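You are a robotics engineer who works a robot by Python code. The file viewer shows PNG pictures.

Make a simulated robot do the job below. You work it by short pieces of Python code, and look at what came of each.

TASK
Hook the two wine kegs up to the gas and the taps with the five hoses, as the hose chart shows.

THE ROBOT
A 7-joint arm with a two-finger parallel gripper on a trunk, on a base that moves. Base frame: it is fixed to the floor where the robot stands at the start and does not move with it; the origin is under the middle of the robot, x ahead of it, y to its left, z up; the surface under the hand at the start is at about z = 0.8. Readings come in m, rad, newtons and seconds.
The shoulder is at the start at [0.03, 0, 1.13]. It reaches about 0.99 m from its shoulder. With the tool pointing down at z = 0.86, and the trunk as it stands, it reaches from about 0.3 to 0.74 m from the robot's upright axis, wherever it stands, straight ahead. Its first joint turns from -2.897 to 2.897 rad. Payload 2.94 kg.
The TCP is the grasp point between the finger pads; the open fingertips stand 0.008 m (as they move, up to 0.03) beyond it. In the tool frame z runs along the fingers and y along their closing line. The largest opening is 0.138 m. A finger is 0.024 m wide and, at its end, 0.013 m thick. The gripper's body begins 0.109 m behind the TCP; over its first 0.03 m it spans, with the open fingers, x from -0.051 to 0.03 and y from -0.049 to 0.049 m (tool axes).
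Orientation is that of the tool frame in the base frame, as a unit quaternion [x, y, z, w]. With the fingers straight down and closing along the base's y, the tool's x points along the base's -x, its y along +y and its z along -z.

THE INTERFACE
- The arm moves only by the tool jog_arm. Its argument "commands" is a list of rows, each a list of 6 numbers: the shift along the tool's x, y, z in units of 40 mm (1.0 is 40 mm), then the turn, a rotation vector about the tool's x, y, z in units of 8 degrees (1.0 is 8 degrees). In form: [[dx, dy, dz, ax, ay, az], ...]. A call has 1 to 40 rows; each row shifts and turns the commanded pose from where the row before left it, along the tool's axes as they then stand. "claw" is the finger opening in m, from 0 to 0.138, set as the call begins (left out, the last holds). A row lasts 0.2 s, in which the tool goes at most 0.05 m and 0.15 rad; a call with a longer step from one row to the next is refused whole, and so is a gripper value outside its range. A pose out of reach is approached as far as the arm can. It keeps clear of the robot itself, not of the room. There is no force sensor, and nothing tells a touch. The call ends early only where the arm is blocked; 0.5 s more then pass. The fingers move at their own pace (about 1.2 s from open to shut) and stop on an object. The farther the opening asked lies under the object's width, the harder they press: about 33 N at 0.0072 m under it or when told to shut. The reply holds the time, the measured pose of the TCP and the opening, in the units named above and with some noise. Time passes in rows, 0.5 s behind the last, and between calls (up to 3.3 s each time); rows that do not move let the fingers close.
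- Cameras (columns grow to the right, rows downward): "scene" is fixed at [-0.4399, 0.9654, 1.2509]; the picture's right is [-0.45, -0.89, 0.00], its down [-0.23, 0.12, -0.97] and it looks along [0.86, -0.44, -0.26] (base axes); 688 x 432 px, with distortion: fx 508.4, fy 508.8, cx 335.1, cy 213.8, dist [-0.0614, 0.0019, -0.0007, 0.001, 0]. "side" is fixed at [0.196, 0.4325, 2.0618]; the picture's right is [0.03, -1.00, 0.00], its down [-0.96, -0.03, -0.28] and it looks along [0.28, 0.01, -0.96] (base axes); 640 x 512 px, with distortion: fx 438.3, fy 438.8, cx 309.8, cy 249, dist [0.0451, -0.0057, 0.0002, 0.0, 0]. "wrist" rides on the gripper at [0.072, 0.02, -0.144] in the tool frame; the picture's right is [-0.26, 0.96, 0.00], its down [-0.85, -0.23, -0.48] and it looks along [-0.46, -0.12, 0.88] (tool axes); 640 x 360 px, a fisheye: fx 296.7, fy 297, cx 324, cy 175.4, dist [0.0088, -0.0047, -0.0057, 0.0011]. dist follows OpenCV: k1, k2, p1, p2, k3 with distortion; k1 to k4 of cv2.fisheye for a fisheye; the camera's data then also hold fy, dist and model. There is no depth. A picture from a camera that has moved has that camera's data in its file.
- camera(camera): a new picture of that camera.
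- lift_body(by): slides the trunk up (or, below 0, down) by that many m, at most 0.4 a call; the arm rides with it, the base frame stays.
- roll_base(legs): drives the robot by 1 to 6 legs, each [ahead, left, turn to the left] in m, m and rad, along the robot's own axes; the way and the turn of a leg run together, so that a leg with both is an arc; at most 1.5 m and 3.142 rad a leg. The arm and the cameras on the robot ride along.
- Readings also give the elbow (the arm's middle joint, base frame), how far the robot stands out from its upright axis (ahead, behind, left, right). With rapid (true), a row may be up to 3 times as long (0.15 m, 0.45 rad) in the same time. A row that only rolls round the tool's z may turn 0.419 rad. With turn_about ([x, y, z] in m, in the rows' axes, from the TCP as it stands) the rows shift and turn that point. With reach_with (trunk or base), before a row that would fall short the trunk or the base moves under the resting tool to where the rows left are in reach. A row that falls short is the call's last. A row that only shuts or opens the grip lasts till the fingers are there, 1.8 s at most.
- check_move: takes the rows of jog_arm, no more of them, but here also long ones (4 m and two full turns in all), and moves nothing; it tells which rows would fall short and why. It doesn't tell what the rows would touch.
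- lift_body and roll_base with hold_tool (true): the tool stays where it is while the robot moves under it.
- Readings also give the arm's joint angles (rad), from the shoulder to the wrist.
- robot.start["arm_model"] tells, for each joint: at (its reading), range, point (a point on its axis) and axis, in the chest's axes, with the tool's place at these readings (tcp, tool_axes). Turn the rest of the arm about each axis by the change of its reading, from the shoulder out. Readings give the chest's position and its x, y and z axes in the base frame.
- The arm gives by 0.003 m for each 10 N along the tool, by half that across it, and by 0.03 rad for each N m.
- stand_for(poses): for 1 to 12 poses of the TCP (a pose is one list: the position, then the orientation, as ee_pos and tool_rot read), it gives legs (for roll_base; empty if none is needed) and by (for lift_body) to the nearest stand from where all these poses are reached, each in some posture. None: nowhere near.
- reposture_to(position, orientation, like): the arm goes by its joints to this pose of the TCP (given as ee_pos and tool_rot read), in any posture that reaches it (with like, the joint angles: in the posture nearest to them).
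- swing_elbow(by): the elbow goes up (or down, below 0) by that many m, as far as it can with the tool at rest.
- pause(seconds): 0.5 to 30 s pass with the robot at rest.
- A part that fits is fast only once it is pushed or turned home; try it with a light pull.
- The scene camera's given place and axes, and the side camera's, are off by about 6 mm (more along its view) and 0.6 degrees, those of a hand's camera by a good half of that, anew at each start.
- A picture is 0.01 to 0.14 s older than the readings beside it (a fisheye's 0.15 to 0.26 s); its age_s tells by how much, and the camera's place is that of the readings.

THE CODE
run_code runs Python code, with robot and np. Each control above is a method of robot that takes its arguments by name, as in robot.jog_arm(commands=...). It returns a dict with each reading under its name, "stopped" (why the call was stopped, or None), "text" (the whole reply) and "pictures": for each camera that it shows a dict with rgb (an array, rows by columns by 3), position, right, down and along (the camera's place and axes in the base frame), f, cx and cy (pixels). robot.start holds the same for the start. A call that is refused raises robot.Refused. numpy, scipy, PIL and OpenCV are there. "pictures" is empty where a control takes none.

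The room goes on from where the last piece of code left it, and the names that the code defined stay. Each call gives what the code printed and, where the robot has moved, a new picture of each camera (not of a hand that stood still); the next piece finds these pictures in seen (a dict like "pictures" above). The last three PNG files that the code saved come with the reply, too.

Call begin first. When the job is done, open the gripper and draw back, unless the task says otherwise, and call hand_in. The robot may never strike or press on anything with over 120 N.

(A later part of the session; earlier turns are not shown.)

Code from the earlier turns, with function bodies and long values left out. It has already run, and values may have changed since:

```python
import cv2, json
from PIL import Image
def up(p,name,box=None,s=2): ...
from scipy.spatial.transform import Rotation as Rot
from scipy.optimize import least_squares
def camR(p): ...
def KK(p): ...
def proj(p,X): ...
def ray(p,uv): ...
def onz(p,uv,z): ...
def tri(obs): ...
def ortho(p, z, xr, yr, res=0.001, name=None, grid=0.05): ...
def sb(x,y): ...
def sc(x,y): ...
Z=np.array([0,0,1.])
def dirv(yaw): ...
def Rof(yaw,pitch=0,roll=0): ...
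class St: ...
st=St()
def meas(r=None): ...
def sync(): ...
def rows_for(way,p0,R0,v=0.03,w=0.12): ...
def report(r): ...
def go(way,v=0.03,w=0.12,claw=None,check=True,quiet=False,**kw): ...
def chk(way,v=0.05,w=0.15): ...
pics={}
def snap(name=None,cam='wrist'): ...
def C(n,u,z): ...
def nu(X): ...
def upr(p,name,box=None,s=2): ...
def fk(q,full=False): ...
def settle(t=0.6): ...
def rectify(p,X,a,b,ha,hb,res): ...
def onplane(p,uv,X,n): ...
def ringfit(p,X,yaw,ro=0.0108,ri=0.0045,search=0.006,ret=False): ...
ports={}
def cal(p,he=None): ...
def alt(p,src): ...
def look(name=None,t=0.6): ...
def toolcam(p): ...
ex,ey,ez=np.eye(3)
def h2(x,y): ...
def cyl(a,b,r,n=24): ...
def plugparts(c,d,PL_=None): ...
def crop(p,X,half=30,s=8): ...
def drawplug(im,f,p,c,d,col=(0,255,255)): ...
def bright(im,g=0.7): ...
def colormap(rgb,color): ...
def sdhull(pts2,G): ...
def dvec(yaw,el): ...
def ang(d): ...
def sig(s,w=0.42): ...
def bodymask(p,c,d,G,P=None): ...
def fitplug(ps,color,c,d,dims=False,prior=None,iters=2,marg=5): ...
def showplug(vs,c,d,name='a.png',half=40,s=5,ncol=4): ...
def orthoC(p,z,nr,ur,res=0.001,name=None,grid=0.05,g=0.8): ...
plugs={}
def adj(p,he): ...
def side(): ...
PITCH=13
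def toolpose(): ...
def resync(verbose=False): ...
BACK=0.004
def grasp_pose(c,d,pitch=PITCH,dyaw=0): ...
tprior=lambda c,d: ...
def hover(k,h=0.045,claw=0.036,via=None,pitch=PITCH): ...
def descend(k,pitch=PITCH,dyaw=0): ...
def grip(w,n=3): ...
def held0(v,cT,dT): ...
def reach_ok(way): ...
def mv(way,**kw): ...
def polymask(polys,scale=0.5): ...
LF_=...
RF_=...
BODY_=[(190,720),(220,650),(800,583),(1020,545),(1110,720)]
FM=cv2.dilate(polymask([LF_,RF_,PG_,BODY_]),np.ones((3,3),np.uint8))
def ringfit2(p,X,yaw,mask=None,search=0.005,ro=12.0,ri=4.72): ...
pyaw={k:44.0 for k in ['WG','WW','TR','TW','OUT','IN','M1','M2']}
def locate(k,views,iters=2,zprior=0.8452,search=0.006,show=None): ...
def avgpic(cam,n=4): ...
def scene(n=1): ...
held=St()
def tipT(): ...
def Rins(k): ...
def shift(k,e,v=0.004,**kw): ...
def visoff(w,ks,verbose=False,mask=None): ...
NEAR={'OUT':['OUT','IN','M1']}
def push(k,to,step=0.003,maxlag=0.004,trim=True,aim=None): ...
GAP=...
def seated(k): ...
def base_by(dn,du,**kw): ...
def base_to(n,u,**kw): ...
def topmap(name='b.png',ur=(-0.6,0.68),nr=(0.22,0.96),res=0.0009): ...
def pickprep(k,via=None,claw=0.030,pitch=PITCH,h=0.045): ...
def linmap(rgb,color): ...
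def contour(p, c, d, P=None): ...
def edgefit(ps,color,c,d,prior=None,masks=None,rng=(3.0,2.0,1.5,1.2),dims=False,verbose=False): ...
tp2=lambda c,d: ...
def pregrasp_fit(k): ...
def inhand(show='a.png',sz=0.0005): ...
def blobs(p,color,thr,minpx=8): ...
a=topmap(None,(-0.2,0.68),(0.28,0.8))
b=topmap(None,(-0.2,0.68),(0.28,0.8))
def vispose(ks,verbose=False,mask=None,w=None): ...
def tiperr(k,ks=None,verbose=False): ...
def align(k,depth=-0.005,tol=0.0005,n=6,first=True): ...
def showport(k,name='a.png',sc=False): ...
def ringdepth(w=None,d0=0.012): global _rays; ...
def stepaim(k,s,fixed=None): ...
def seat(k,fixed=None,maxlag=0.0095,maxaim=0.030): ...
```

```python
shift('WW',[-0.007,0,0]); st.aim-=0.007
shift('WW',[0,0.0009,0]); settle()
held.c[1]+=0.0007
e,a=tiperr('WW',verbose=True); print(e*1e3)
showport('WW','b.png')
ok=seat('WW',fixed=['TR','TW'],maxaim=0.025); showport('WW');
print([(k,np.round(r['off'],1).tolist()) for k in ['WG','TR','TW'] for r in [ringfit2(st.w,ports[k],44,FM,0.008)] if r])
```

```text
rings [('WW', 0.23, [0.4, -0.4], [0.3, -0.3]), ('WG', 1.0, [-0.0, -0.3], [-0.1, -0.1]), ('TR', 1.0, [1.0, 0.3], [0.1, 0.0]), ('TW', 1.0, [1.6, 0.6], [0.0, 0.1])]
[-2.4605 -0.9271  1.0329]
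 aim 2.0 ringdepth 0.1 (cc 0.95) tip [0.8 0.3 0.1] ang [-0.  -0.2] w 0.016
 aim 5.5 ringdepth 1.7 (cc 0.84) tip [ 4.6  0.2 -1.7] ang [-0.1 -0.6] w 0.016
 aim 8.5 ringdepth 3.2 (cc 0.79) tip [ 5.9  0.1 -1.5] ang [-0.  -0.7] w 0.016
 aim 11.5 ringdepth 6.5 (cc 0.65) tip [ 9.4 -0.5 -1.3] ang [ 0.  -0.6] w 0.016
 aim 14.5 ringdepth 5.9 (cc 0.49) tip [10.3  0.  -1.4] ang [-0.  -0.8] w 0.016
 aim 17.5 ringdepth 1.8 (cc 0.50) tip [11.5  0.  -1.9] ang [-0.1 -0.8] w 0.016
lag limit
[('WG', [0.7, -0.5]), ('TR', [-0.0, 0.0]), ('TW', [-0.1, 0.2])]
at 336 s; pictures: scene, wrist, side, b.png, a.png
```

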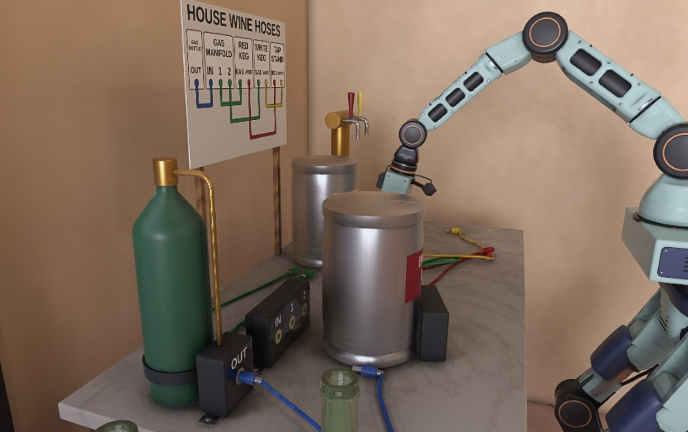

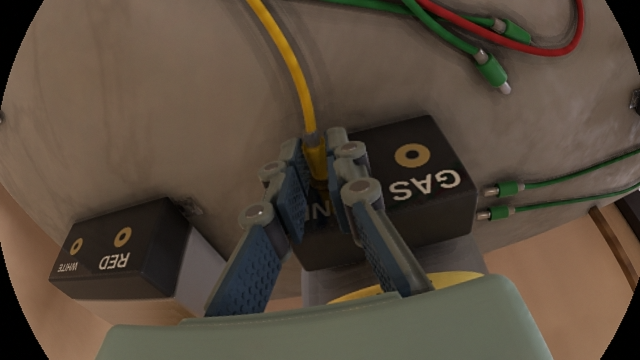

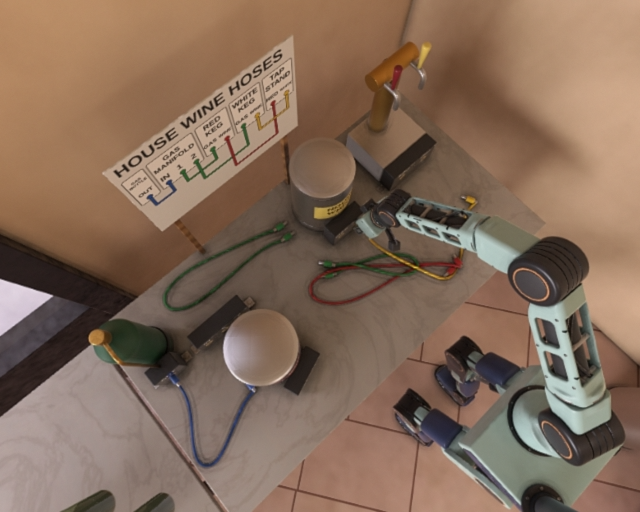

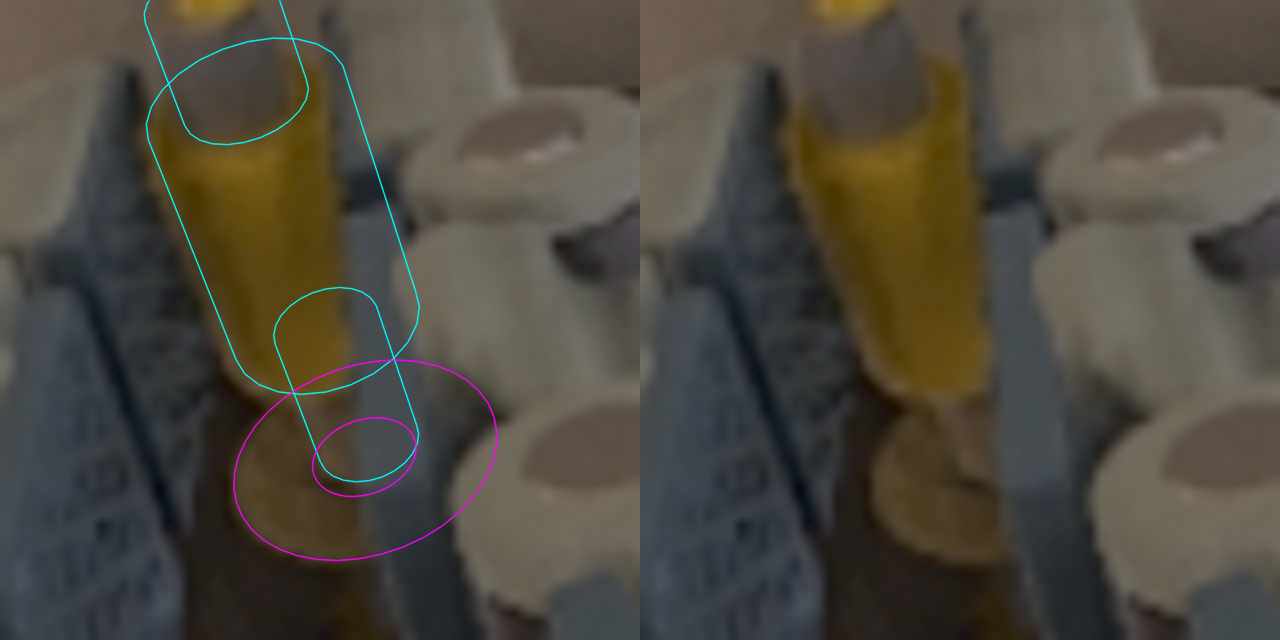

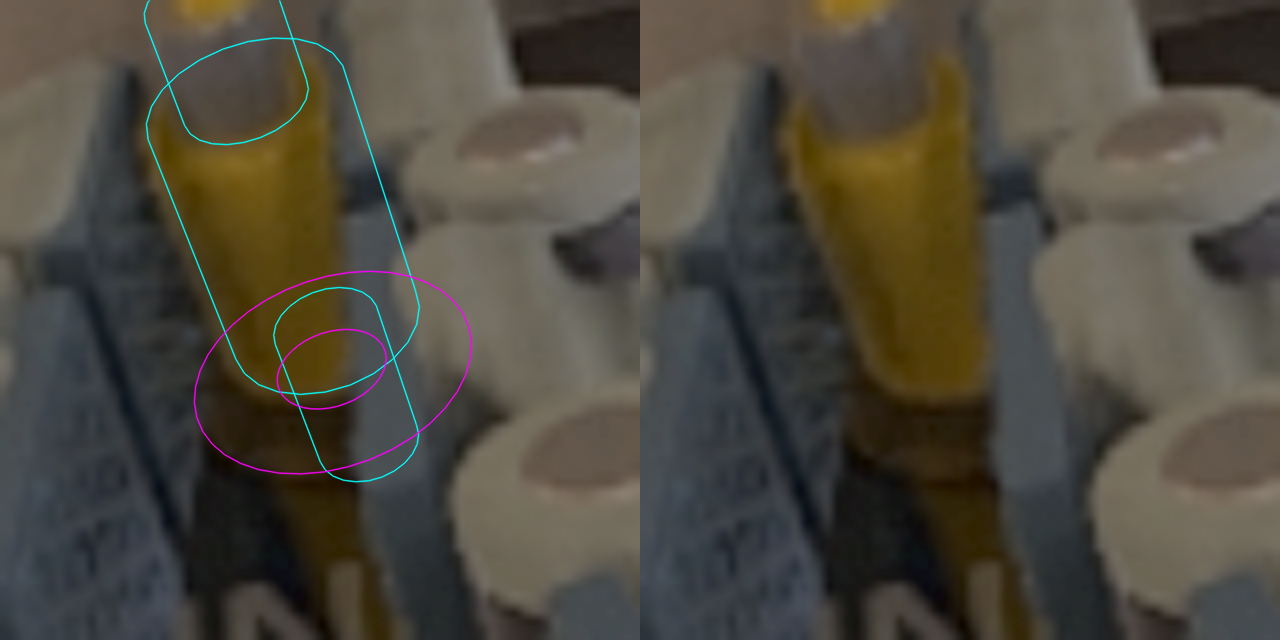

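```python
def stepaim(k,s,ref=None,fixed=None,lat=(0,0)):
    shift(k,[s,lat[0],lat[1]],v=0.003); settle(0.5); st.aim+=s; e,a=tiperr(k,ref); dep,cc=ringdepth(d0=min(e[0]-0.001,0.0145))
    txt=''
    if fixed: e2,_=tiperr(k,fixed); txt='vs fixed '+str(np.round(e2*1e3,1))
    print(' aim %.1f ring %.1f (%.2f) tip'%(st.aim*1e3,dep*1e3,cc),np.round(e*1e3,1),'ray %.1f'%((e[0]+e[2])*1e3),'ang',np.round(a,1),'w',st.last['gripper_width'],txt); return dep,e
stepaim('WW',0.0,['WG'],['TR','TW'],lat=(0,-0.001))
for s in [0.002,0.002,0.0015,0.0015]: stepaim('WW',s,['WG'],['TR','TW'])
showport('WW');
```

```text
aim 17.5 ring 1.1 (0.48) tip [11.6 -0.7 -2.6] ray 9.0 ang [-0.1 -0.8] w 0.016 vs fixed [11.5 -0.  -1.9]
 aim 19.5 ring 0.8 (0.43) tip [11.6 -0.5 -1.8] ray 9.8 ang [-0.  -0.8] w 0.016 vs fixed [12.  -0.4 -1.6]
 aim 21.5 ring 4.5 (0.56) tip [15.7 -0.6 -2.1] ray 13.7 ang [-0.1 -0.6] w 0.016 vs fixed [16.  -0.1 -1.7]
 aim 23.0 ring 4.5 (0.54) tip [15.5 -0.5 -1.8] ray 13.7 ang [-0.  -0.8] w 0.016 vs fixed [16.   0.  -1.7]
 aim 24.5 ring 4.5 (0.55) tip [15.8 -0.6 -2.1] ray 13.7 ang [-0.  -0.8] w 0.016 vs fixed [16.  -0.2 -1.8]
at 341 s; pictures: scene, wrist, side, a.png
```

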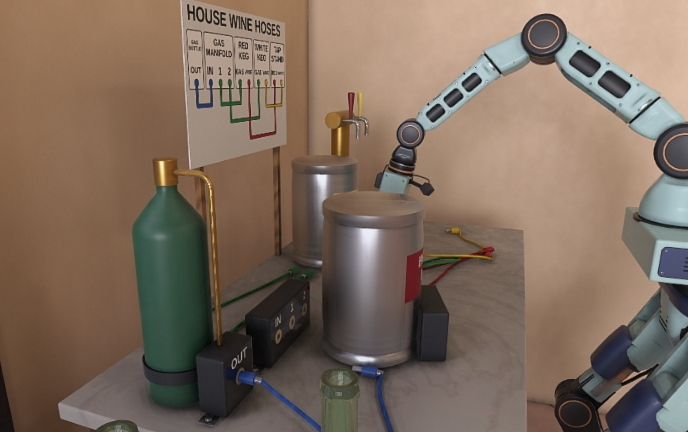

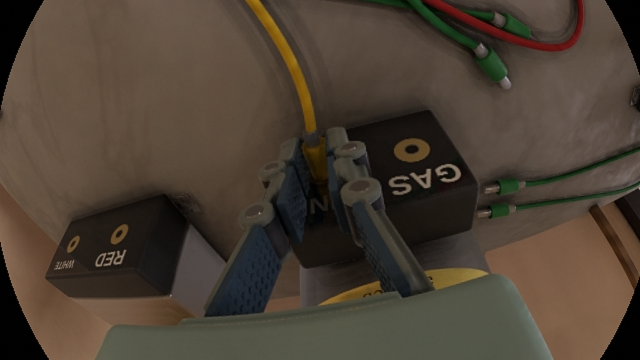

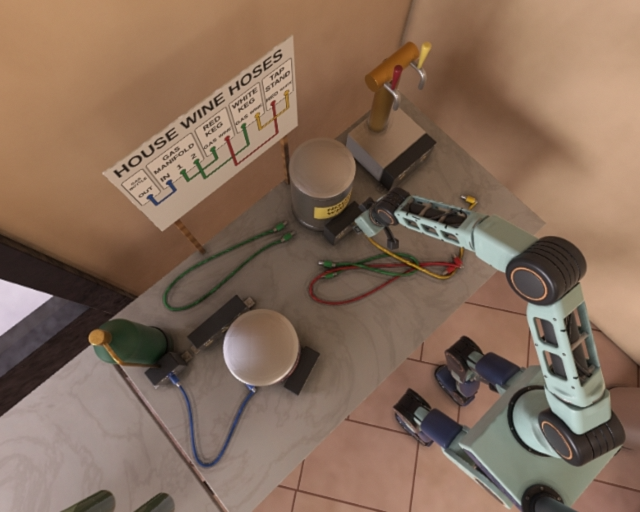

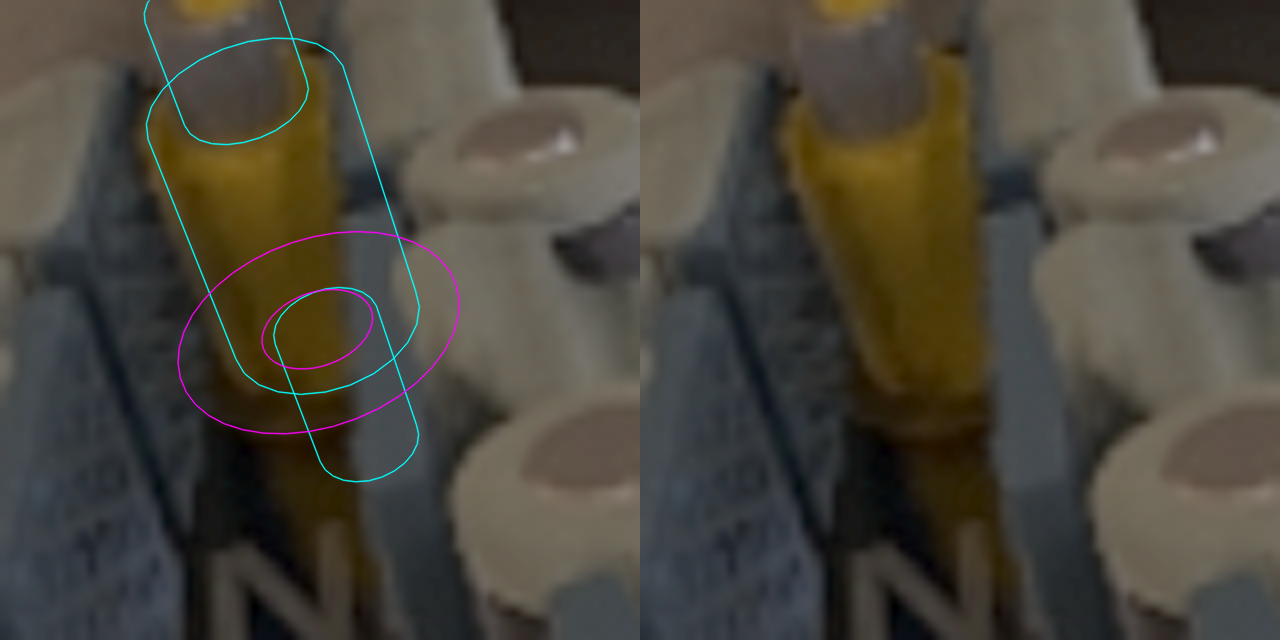

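```python
def finish(k,ref,seatdepth,pull=0.0025,show='a.png'):
    stepaim(k,seatdepth-pull-st.aim,ref); stepaim(k,pull+0.002,ref); stepaim(k,-0.002,ref)
    grip(0.034); v=look('o1')
    go((st.p-st.R[:,2]*0.04-dirv(pyaw[k])*0.003,None),v=0.01,quiet=True); settle(); resync()
    v2=vispose(ref,mask=FM0,w=cal(avgpic('wrist',2))); pics['seat_'+k]=v2
    Image.fromarray(np.hstack([showplug([v2],*seated(k),None,30,9),bright(crop(v2,seated(k)[0],30,9)[0])])).save(show)
LF34=[(x-28,y+6) for x,y in LF_]; RF34=[(x+30,y-8) for x,y in RF_]
FM0=cv2.dilate(polymask([LF34,RF34,BODY_]),np.ones((7,7),np.uint8))
finish('WW',['WG'],0.0158)
mv((C(0.52,0.35,1.0),Rof(44,8)),claw=0.06); look('v1'); topmap('b.png',(-0.2,0.68),(0.28,0.8),0.0006);
```

```text
aim 13.3 ring 4.5 (0.57) tip [16.1 -0.7 -2.4] ray 13.7 ang [-0.2 -0. ] w 0.016 
 aim 17.8 ring 4.5 (0.56) tip [16.1 -0.7 -2.3] ray 13.8 ang [-0.1 -0.5] w 0.016 
 aim 15.8 ring 4.5 (0.56) tip [15.8 -0.6 -1.9] ray 13.9 ang [-0.1 -0.2] w 0.016 
width 0.0336 None
t=351.2 pos [0.6177 0.1061 1.0002] err mm [ 0.5 -3.4  0.2] rot err deg [0.46 0.01 0.2 ] w 0.0595 q [ 0.74  0.49  0.41  1.71 -0.18  0.85 -0.27]
at 352 s; pictures: scene, wrist, side, a.png, b.png
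```

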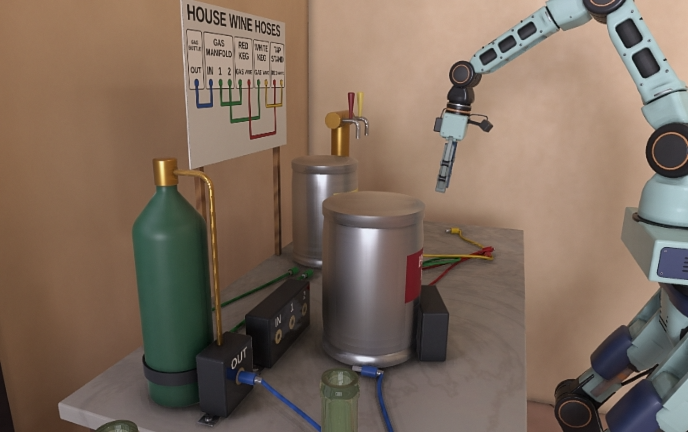

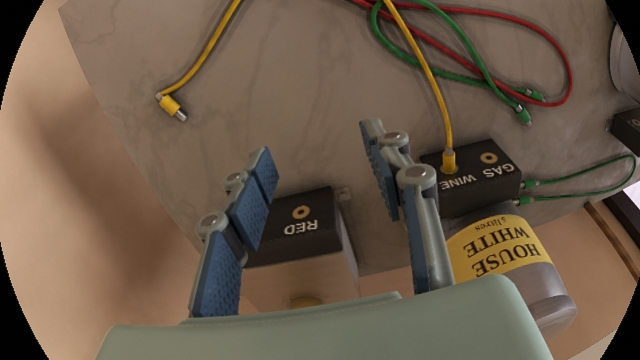

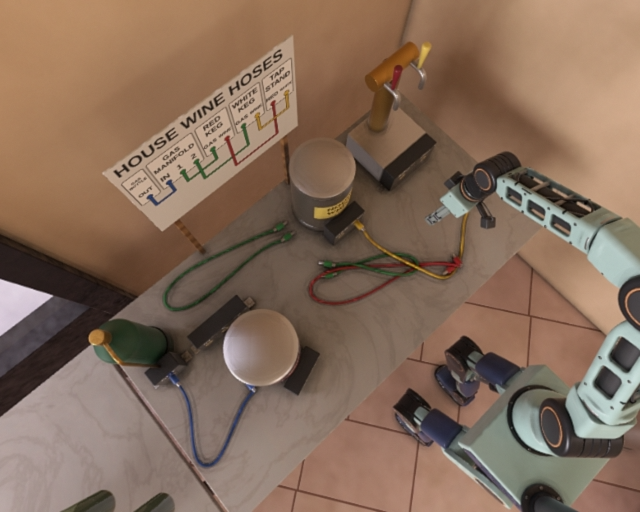

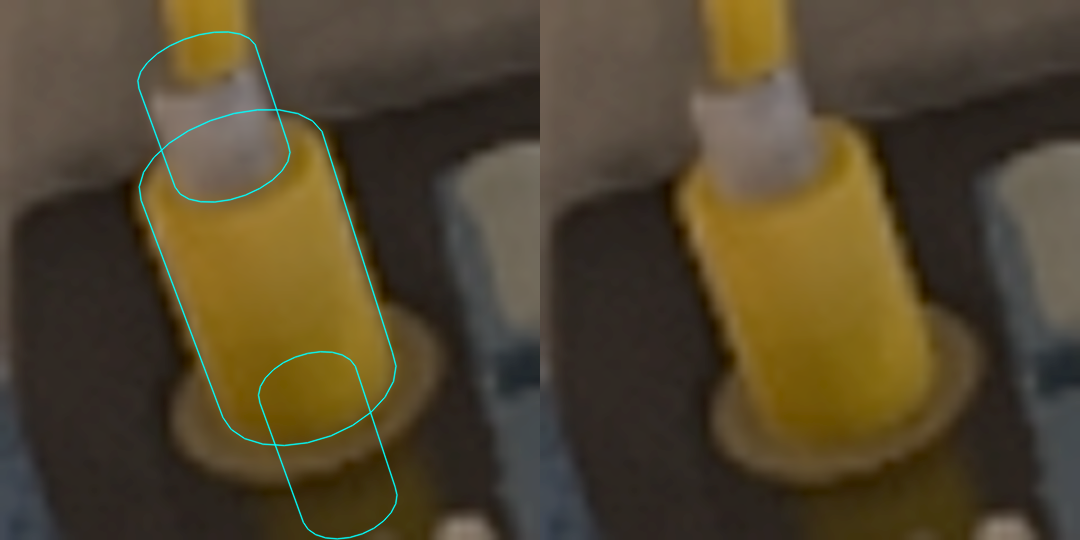

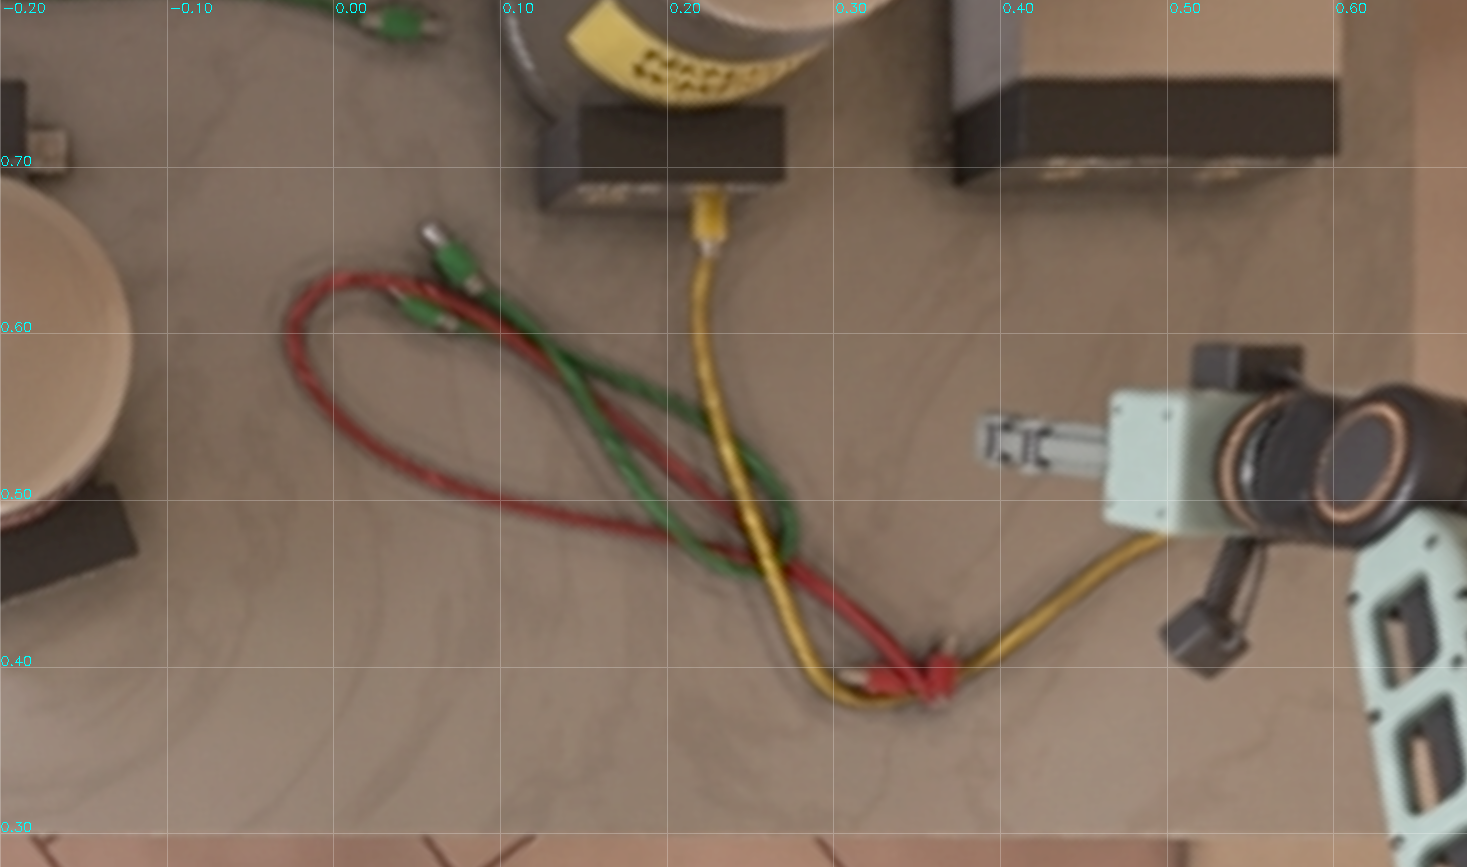

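```python
def setplug(k,p,uvc,uvt,col,fit=True):
    c=onz(p,uvc,0.8083); t=onz(p,uvt,0.807); d=dirv(ang(t-c)[0])
    if fit: c,d,P,e=edgefit([p],col,c,d,prior=tp2); 
    plugs[k]=(c,d,col); print(k,nu(c),np.round(ang(d),1))
def hover(k,h=0.045,claw=0.036,via=None,pitch=PITCH,dyaw=0):
    c,d,col=plugs[k]; p,R=grasp_pose(c,d,pitch,dyaw)
    mv((via or [])+[(p+Z*h,R)],claw=claw); resync()
    v=look('h_'+k); 
    c2,d2,P,e=edgefit([v],col,c,d,prior=tp2,rng=(5,3,2,1.5,1.2))
    print(k,'moved',np.round((nu(c2)-nu(c))*1e3,1),np.round(ang(d2),1),'was',np.round(ang(d),1),round(e,3)); plugs[k]=(c2,d2,col)
    return v
def pickprep(k,via=None,claw=0.034,pitch=PITCH,h=0.045):
    v1=hover(k,h=h,claw=claw,via=via,pitch=pitch); a=showplug([v1],*plugs[k][:2],None,45,6)
    v2=descend(k,pitch); vv,c2,d2=pregrasp_fit(k)
    Image.fromarray(np.hstack([a,showplug([vv],c2,d2,None,45,6)])).save('a.png')
setplug('YB',pics['v1'],(169,105),(184,118),'yellow')
pickprep('YB')
```

```text
YB [0.4992 0.5315 0.8082] [66.3 -1.9]
t=353.9 pos [ 0.7211 -0.0469  0.8743] err mm [-3.4 -2.7 -2.3] rot err deg [ 0.04 -0.   -0.11] w 0.0337 q [ 1.1   0.9   0.48  1.46 -0.23  0.77 -1.02] 
YB moved [-0.   2.9  0.1] [66.6 -2.7] was [66.3 -1.9] 0.201
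t=356.7 pos [ 0.7288 -0.0449  0.837 ] err mm [2.3 1.4 5.4] rot err deg [0.07 0.26 0.12] w 0.0339 q [ 1.08  0.99  0.46  1.4  -0.25  0.74 -1.04] 
pre-grasp in tool [-0.1283  0.1263  0.0577] [-0.8103  0.5544  0.1897] pitch 13.2 rms 0.0
at 358 s; pictures: scene, wrist, side, a.png
```

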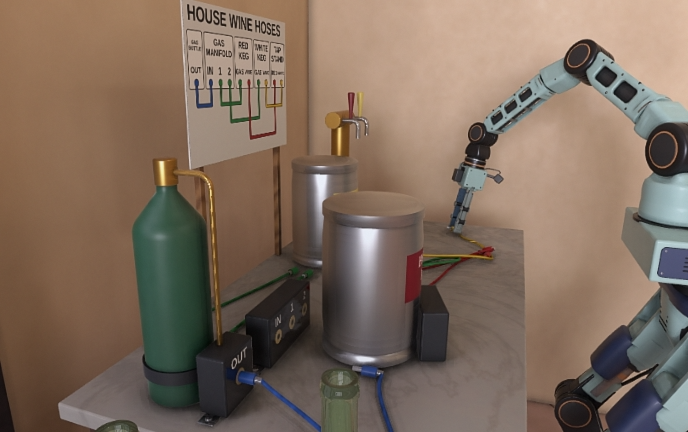

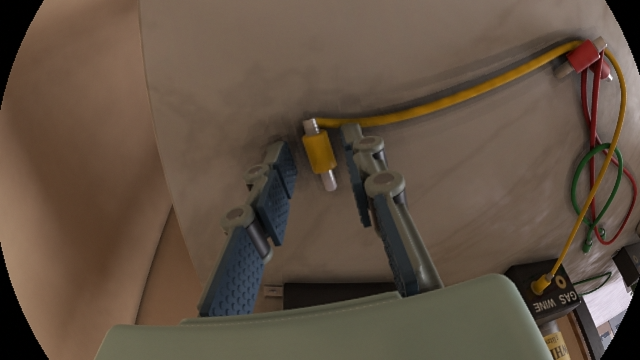

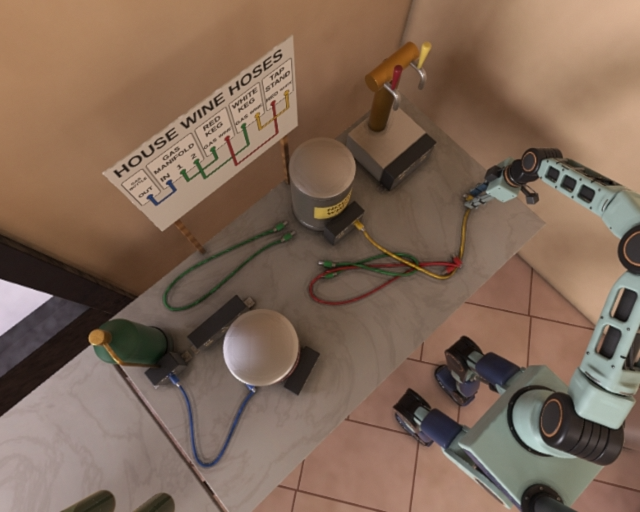

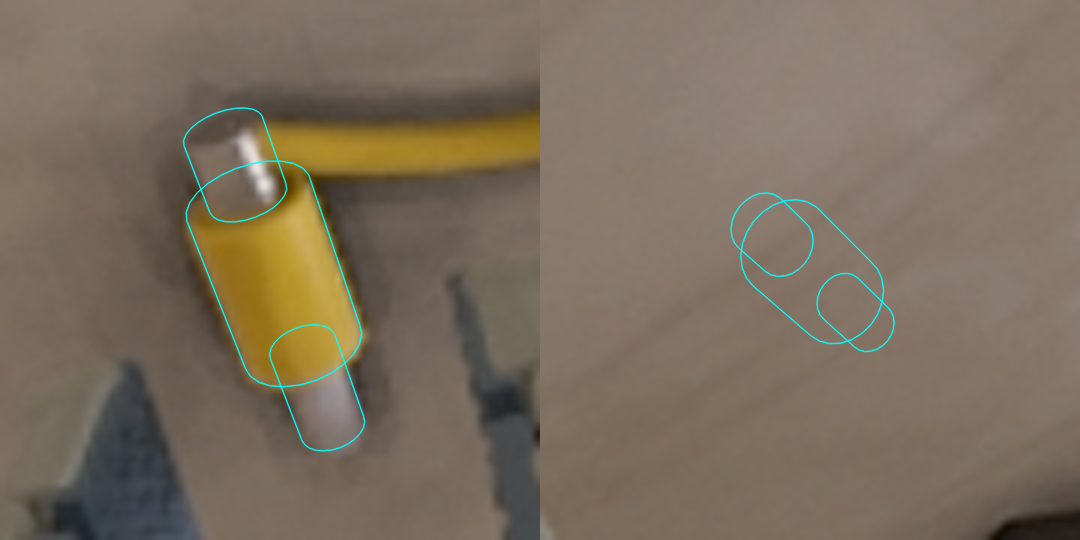

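```python
def grasp_pose(c,d,pitch=PITCH,dyaw=0,back=None):
    yaw=ang(d)[0]+dyaw; R=Rof(yaw,pitch); g=c-dirv(yaw)*(BACK if back is None else back)
    zg=0.8+0.0291*np.cos(np.radians(pitch))+0.012*np.sin(np.radians(pitch))+0.0005
    L=(zg-0.808)/np.cos(np.radians(pitch))
    p=g-R[:,2]*L; p[2]=zg
    return p,R
_edgefit=edgefit
def edgefit(ps,color,c,d,prior=None,**kw):
    c0=c.copy(); d0=d.copy()
    def pr(cc,dd): return np.concatenate([np.atleast_1d(prior(cc,dd)) if prior else [],(cc-c0)/0.01,(dd-d0)/0.5])
    return _edgefit(ps,color,c,d,prior=pr,**kw)
def descend(k,pitch=PITCH,dyaw=0,back=None):
    c,d,col=plugs[k]; p,R=grasp_pose(c,d,pitch,dyaw,back)
    go([(p+Z*0.02,R)],v=0.015,quiet=True); go((p,R),v=0.008)
    return look('d_'+k)
go((st.p+Z*0.03,None),v=0.01)
v=hover('YB',h=0.03,claw=0.038,dyaw=-30)
v2=descend('YB',dyaw=-30); vv,c2,d2=pregrasp_fit('YB')
Image.fromarray(np.hstack([showplug([v],*plugs['YB'][:2],None,45,6),showplug([vv],c2,d2,None,45,6)])).save('a.png')
```

```text
t=361.6 pos [ 0.7297 -0.0453  0.8635] err mm [3.2 1.  1.9] rot err deg [ 0.01 -0.05  0.09] w 0.0335 q [ 1.1   0.94  0.5   1.42 -0.26  0.78 -1.02] 
t=363.1 pos [ 0.7248 -0.0419  0.8606] err mm [ 2.1  1.4 -1. ] rot err deg [ 0.34 -0.19  0.16] w 0.0376 q [ 0.97  0.84  0.31  1.55 -0.16  0.59 -0.52] 
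YB moved [ 2.7 -1.9 -0.1] [67.2 -2.4] was [66.6 -2.7] 0.158
t=365.8 pos [ 0.7253 -0.0397  0.8318] err mm [2.  0.3 0.2] rot err deg [-0.06  0.27 -0.38] w 0.0376 q [ 0.95  0.9   0.29  1.54 -0.17  0.55 -0.51] 
pre-grasp in tool [-0.0032  0.0003  0.025 ] [-0.8353  0.5029  0.2222] pitch 14.9 rms 0.25
at 366 s; pictures: scene, wrist, side, a.png
```

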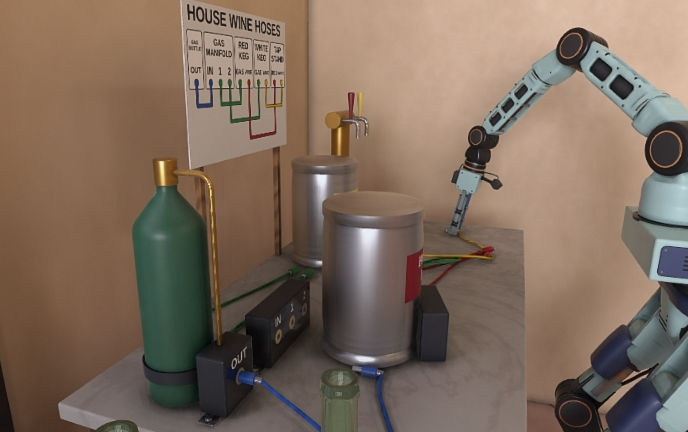

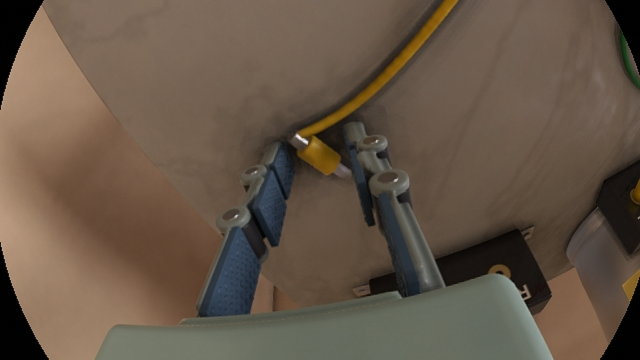

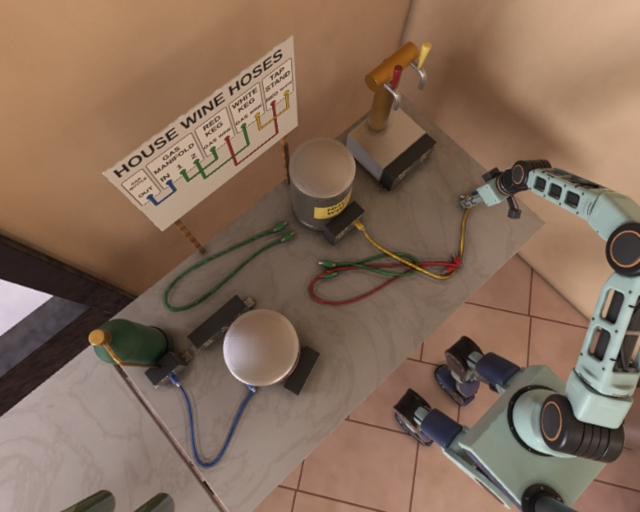

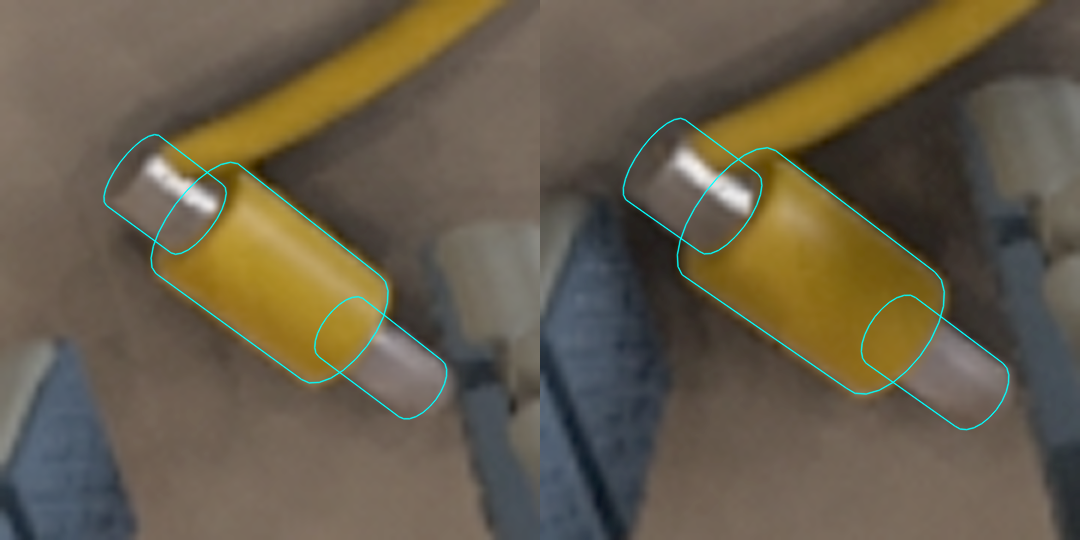

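```python
def straighten(k,pitch=PITCH,back=None):
    grip(0.024); grip(0.0165); grip(0.030)
    v=look('d_'+k); pt,Rt=v['tool']; c,d,col=plugs[k]
    yaw=ang(-Rt[:,0])[0]; c0,_=held0(v,np.array([-0.004,0.0005,0.025]),ex); c0[2]=0.8083
    c,d,P,e=edgefit([v],col,c0,dvec(yaw,-2),prior=tp2,rng=(6,4,3,2,1.5,1.2)); plugs[k]=(c,d,col)
    return pregrasp_fit(k)
vv,c2,d2=straighten('YB'); showplug([vv],c2,d2,'a.png',45,6);
```

```text
width 0.0244 None
width 0.0158 None
width 0.03 None
pre-grasp in tool [-0.0064 -0.0006  0.0258] [-0.9733  0.0037  0.2297] pitch 13.3 rms 0.31
at 372 s; pictures: scene, wrist, side, a.png
```

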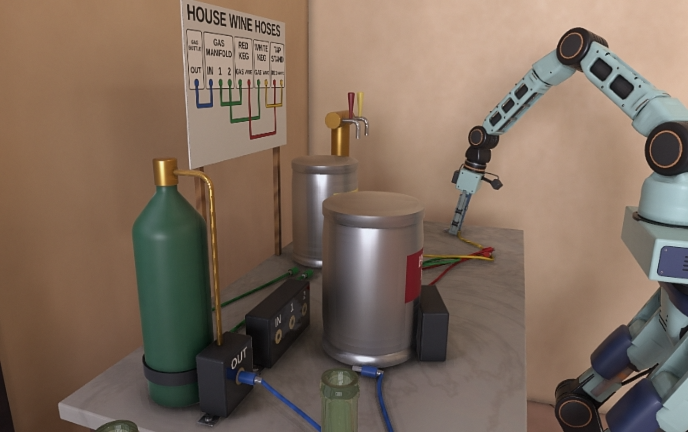

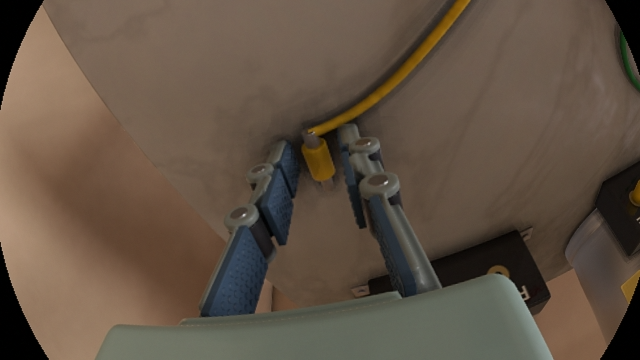

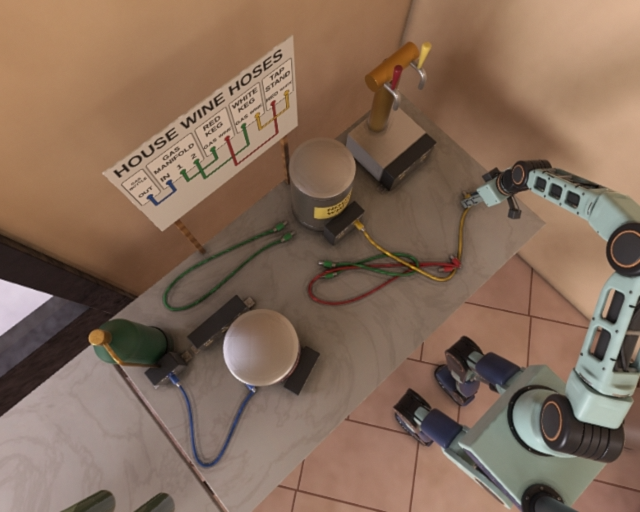

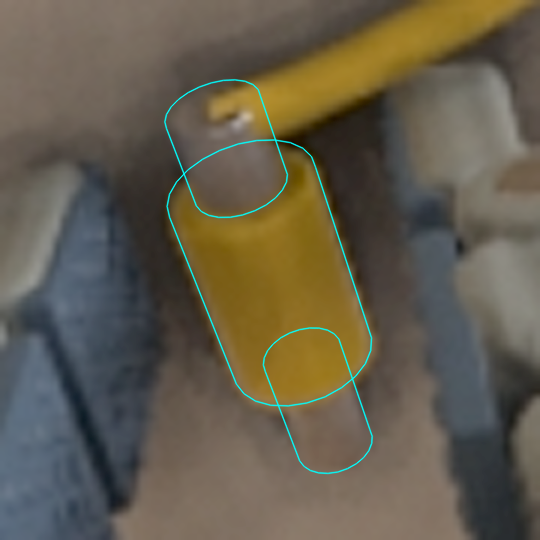

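```python
d=dirv(ang(-st.R[:,0])[0]); go((st.p+d*0.002,None),v=0.002); look('d_YB'); pregrasp_fit('YB')
grip(0.0); go((st.p+Z*0.04,None),v=0.01); settle(); inhand('b.png')
BIAS=np.array([0.0013,-0.0004,-0.0017])
def align(k,depth=-0.004,tol=0.0005,n=6,first=True):
    if first:
        resync(); R=Rins(k); p=ports[k]+dirv(pyaw[k])*(depth-0.008)+Z*BIAS[2]-R@tipT(); mv((p,R),v=0.01,quiet=True)
    for i in range(n):
        settle(0.6); e,a=tiperr(k,verbose=(i==0)); print(' tip err mm',np.round(e*1e3,1),'ang',np.round(a,1),'vis',np.round(st.vis*1e3,1))
        de=np.array([depth,BIAS[1],BIAS[2]])-e; st.aim=e[0]
        if np.hypot(de[1],de[2])<tol and abs(de[0])<0.002: break
        if i==n-1: break
        shift(k,de*np.array([0.9,0.8,0.7]) if i>0 else de)
held.c[1]=0.0007; held.d[1]=0; held.d/=np.linalg.norm(held.d)
mv((C(0.62,0.50,0.875),Rins('TW')),v=0.012)
NEAR['TW']=['TW','TR','WG']
align('TW'); showport('TW');
```

```text
t=372.3 pos [ 0.726  -0.0397  0.8319] err mm [ 1.1 -0.9  0.3] rot err deg [-0.21  0.21 -0.03] w 0.03 q [ 0.95  0.9   0.29  1.53 -0.18  0.55 -0.52] 
pre-grasp in tool [-0.0053 -0.0005  0.0259] [-0.975   0.0074  0.2219] pitch 12.8 rms 0.24
width 0.0162 None
t=376.0 pos [ 0.7266 -0.0393  0.8728] err mm [ 1.7 -0.5  1.2] rot err deg [-0.24  0.32 -0.02] w 0.0162 q [ 0.95  0.83  0.3   1.53 -0.16  0.62 -0.52] 
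{'base': (0.17, 9), 'far': (-0.07, 5), 'rear': (-0.7, 2), 'side': (0.06, 9)}
in hand [-0.0051 -0.      0.026 ] [-0.9783  0.0028  0.2073] pitch 12.0 tip [-0.031   0.      0.0315] rms 0.31
t=379.1 pos [0.7962 0.072  0.875 ] err mm [2.9 1.  0. ] rot err deg [-0.35 -0.05 -0.13] w 0.0162 q [ 0.72  1.05  0.29  1.07 -0.19  0.87 -0.48] 
  rings [('TW', 0.34, [0.2, -0.7], [0.1, -0.2]), ('TR', 1.0, [0.2, -0.6], [-0.0, 0.0])]
 tip err mm [-12.   -0.6  -2.7] ang [0.3 0. ] vis [-0.2 -0.1 -0.4]
 tip err mm [-4.3  0.3 -0.5] ang [ 0.3 -0. ] vis [1.  0.3 0.2]
 tip err mm [-3.3 -0.  -2.2] ang [ 0.3 -0. ] vis [ 0.4 -0.4 -0.1]
 tip err mm [-4.7 -0.6 -1.1] ang [ 0.2 -0. ] vis [ 0.6 -0.7  0.1]
 tip err mm [-3.8 -1.  -1.3] ang [ 0.2 -0. ] vis [ 0.5  0.6 -0.2]
 tip err mm [-3.7 -1.1 -2.5] ang [ 0.3 -0. ] vis [ 0.4  1.1 -0.4]
at 387 s; pictures: scene, wrist, side, b.png, a.png
```

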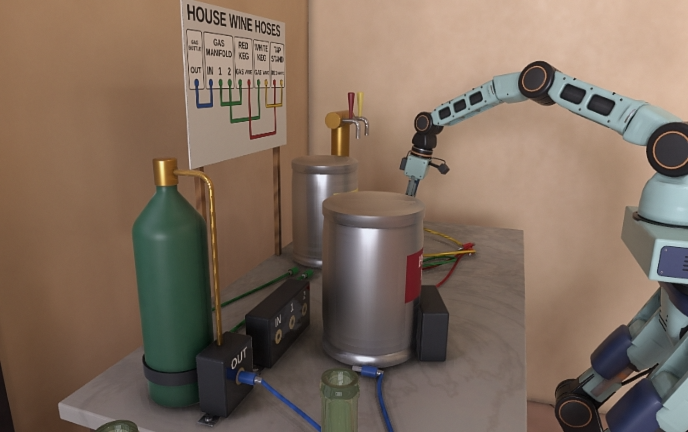

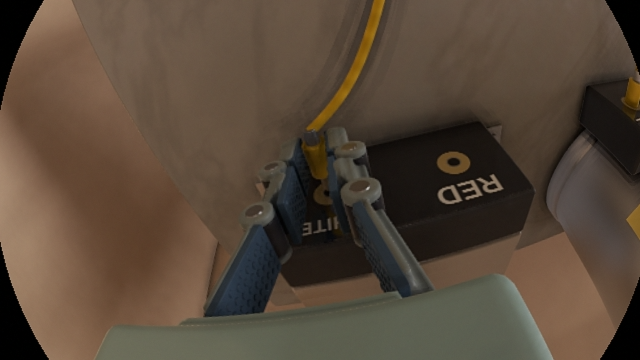

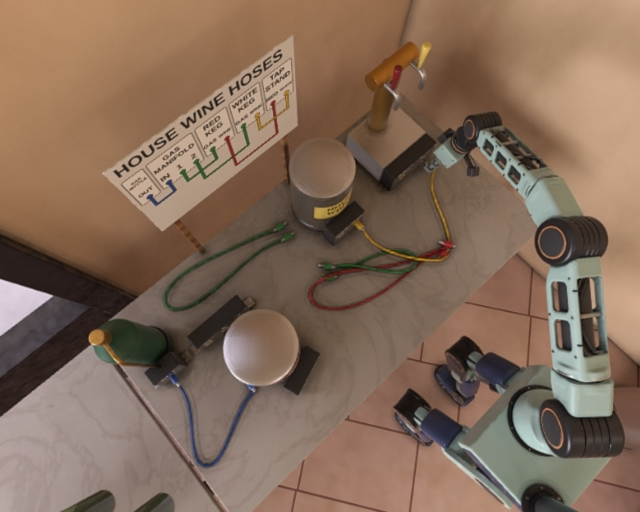

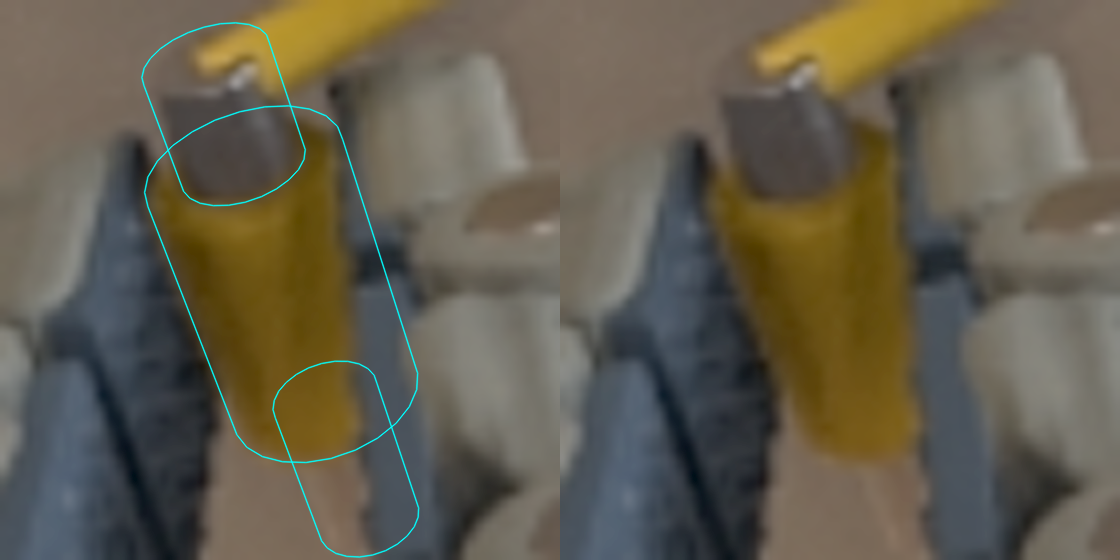

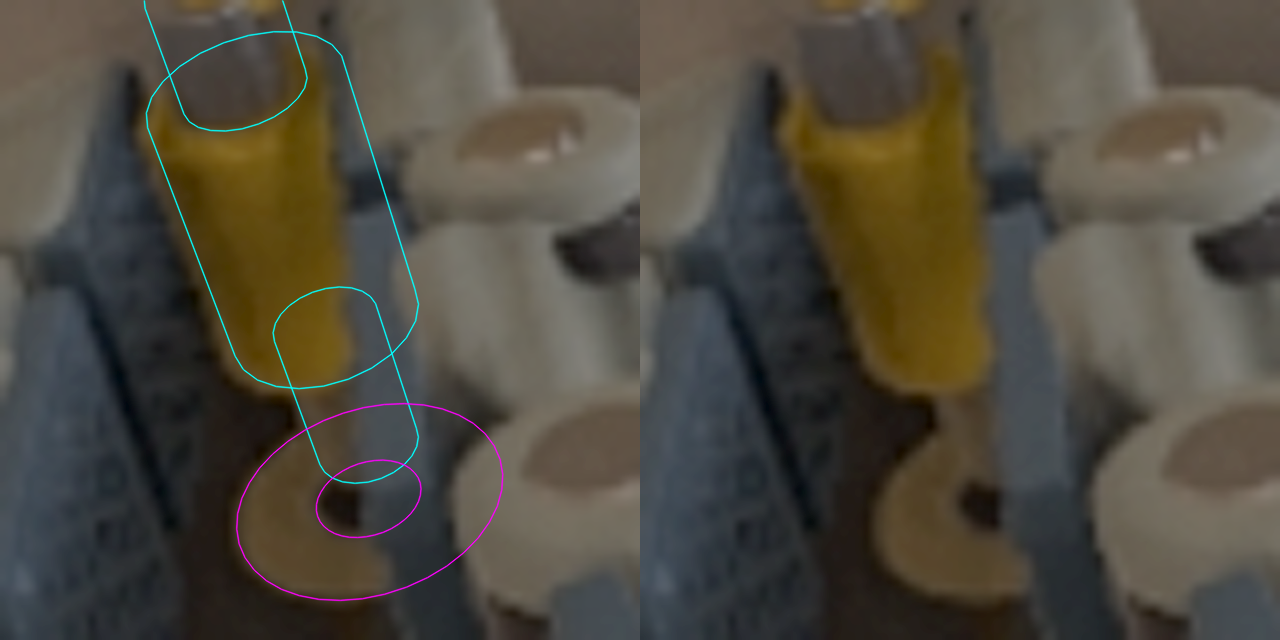

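```python
def align(k,depth=-0.004,first=True,n=4):
    if first:
        resync(); R=Rins(k); p=ports[k]+dirv(pyaw[k])*(depth-0.010)+Z*BIAS[2]-R@tipT(); mv((p,R),v=0.01,quiet=True)
    else: shift(k,[-0.008,0,0])
    cum=np.zeros(3); offs=[]; deps=np.linspace(depth-0.0075,depth,n)
    for i in range(n+1):
        settle(0.6); e,a=tiperr(k,verbose=(i==0)); offs.append(e-cum); est=np.mean(offs,0)+cum
        print(' tip',np.round(e*1e3,1),'est',np.round(est*1e3,1),'ang',np.round(a,1))
        de=np.array([deps[min(i,n-1)],BIAS[1],BIAS[2]])-est
        if i==n: de[0]=0
        shift(k,de); cum+=de; st.aim=est[0]+de[0]
def seat(k,ref,fixed=None,maxaim=0.026):
    hist=[]
    while st.aim<0.005: dep,e=stepaim(k,0.0033,ref)
    if e[0]<0.0022: print('not entering'); return False
    while st.aim<maxaim:
        dep,e=stepaim(k,0.003 if st.aim<0.018 else 0.0016,ref,fixed); hist.append(e[0]+e[2])
        if len(hist)>2 and hist[-1]>0.0128 and abs(hist[-1]-hist[-2])<0.0003 and st.aim-e[0]>0.006: print('at stop'); return True
        if st.aim-e[0]>0.0098: print('lag limit'); return False
    return False
align('TW',first=False); showport('TW','b.png')
ok=seat('TW',['TR']); showport('TW');
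```

```text
rings [('TW', 0.35, [-0.2, 1.2], [0.3, 0.1]), ('TR', 1.0, [-1.0, 1.1], [-0.1, 0.1])]
 tip [-11.7  -0.6  -2.7] est [-11.7  -0.6  -2.7] ang [ 0.3 -0. ]
 tip [-11.6  -0.5  -1.2] est [-11.6  -0.4  -1.4] ang [ 0.2 -0. ]
 tip [-9.2 -1.2 -0.5] est [-9.1 -0.7 -1.3] ang [ 0.3 -0.1]
 tip [-6.6 -0.  -1.6] est [-6.5 -0.3 -1.7] ang [ 0.3 -0. ]
 tip [-4.1  0.2 -1.5] est [-4.  -0.3 -1.7] ang [ 0.2 -0. ]
 aim -0.7 ring -1.9 (0.87) tip [-0.9 -0.9 -1.4] ray -2.3 ang [ 0.2 -0. ] w 0.0162 
 aim 2.6 ring 1.8 (0.93) tip [ 2.3 -0.6 -0.5] ray 1.8 ang [ 0.3 -0. ] w 0.0162 
 aim 5.9 ring 3.3 (0.92) tip [ 4.3 -0.7 -0.6] ray 3.7 ang [ 0.3 -0.3] w 0.0162 
 aim 8.9 ring 6.2 (0.88) tip [ 7.4 -0.6 -0.8] ray 6.6 ang [ 0.2 -0.2] w 0.0162 
 aim 11.9 ring 7.1 (0.83) tip [ 8.8 -0.6 -0.6] ray 8.2 ang [ 0.3 -0.4] w 0.0162 
 aim 14.9 ring 8.1 (0.81) tip [ 9.7 -0.5 -0.3] ray 9.3 ang [ 0.4 -0.6] w 0.0162 
 aim 17.9 ring 12.3 (0.73) tip [13.4 -0.7 -0.8] ray 12.6 ang [ 0.2 -0.8] w 0.0162 
 aim 20.9 ring 13.5 (0.71) tip [13.6 -0.2  0.3] ray 13.9 ang [ 0.2 -1. ] w 0.0162 
 aim 22.5 ring 13.5 (0.69) tip [13.6 -0.1  0.3] ray 13.9 ang [ 0.3 -0.9] w 0.0162 
at stop
at 403 s; pictures: scene, wrist, side, b.png, a.png
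```

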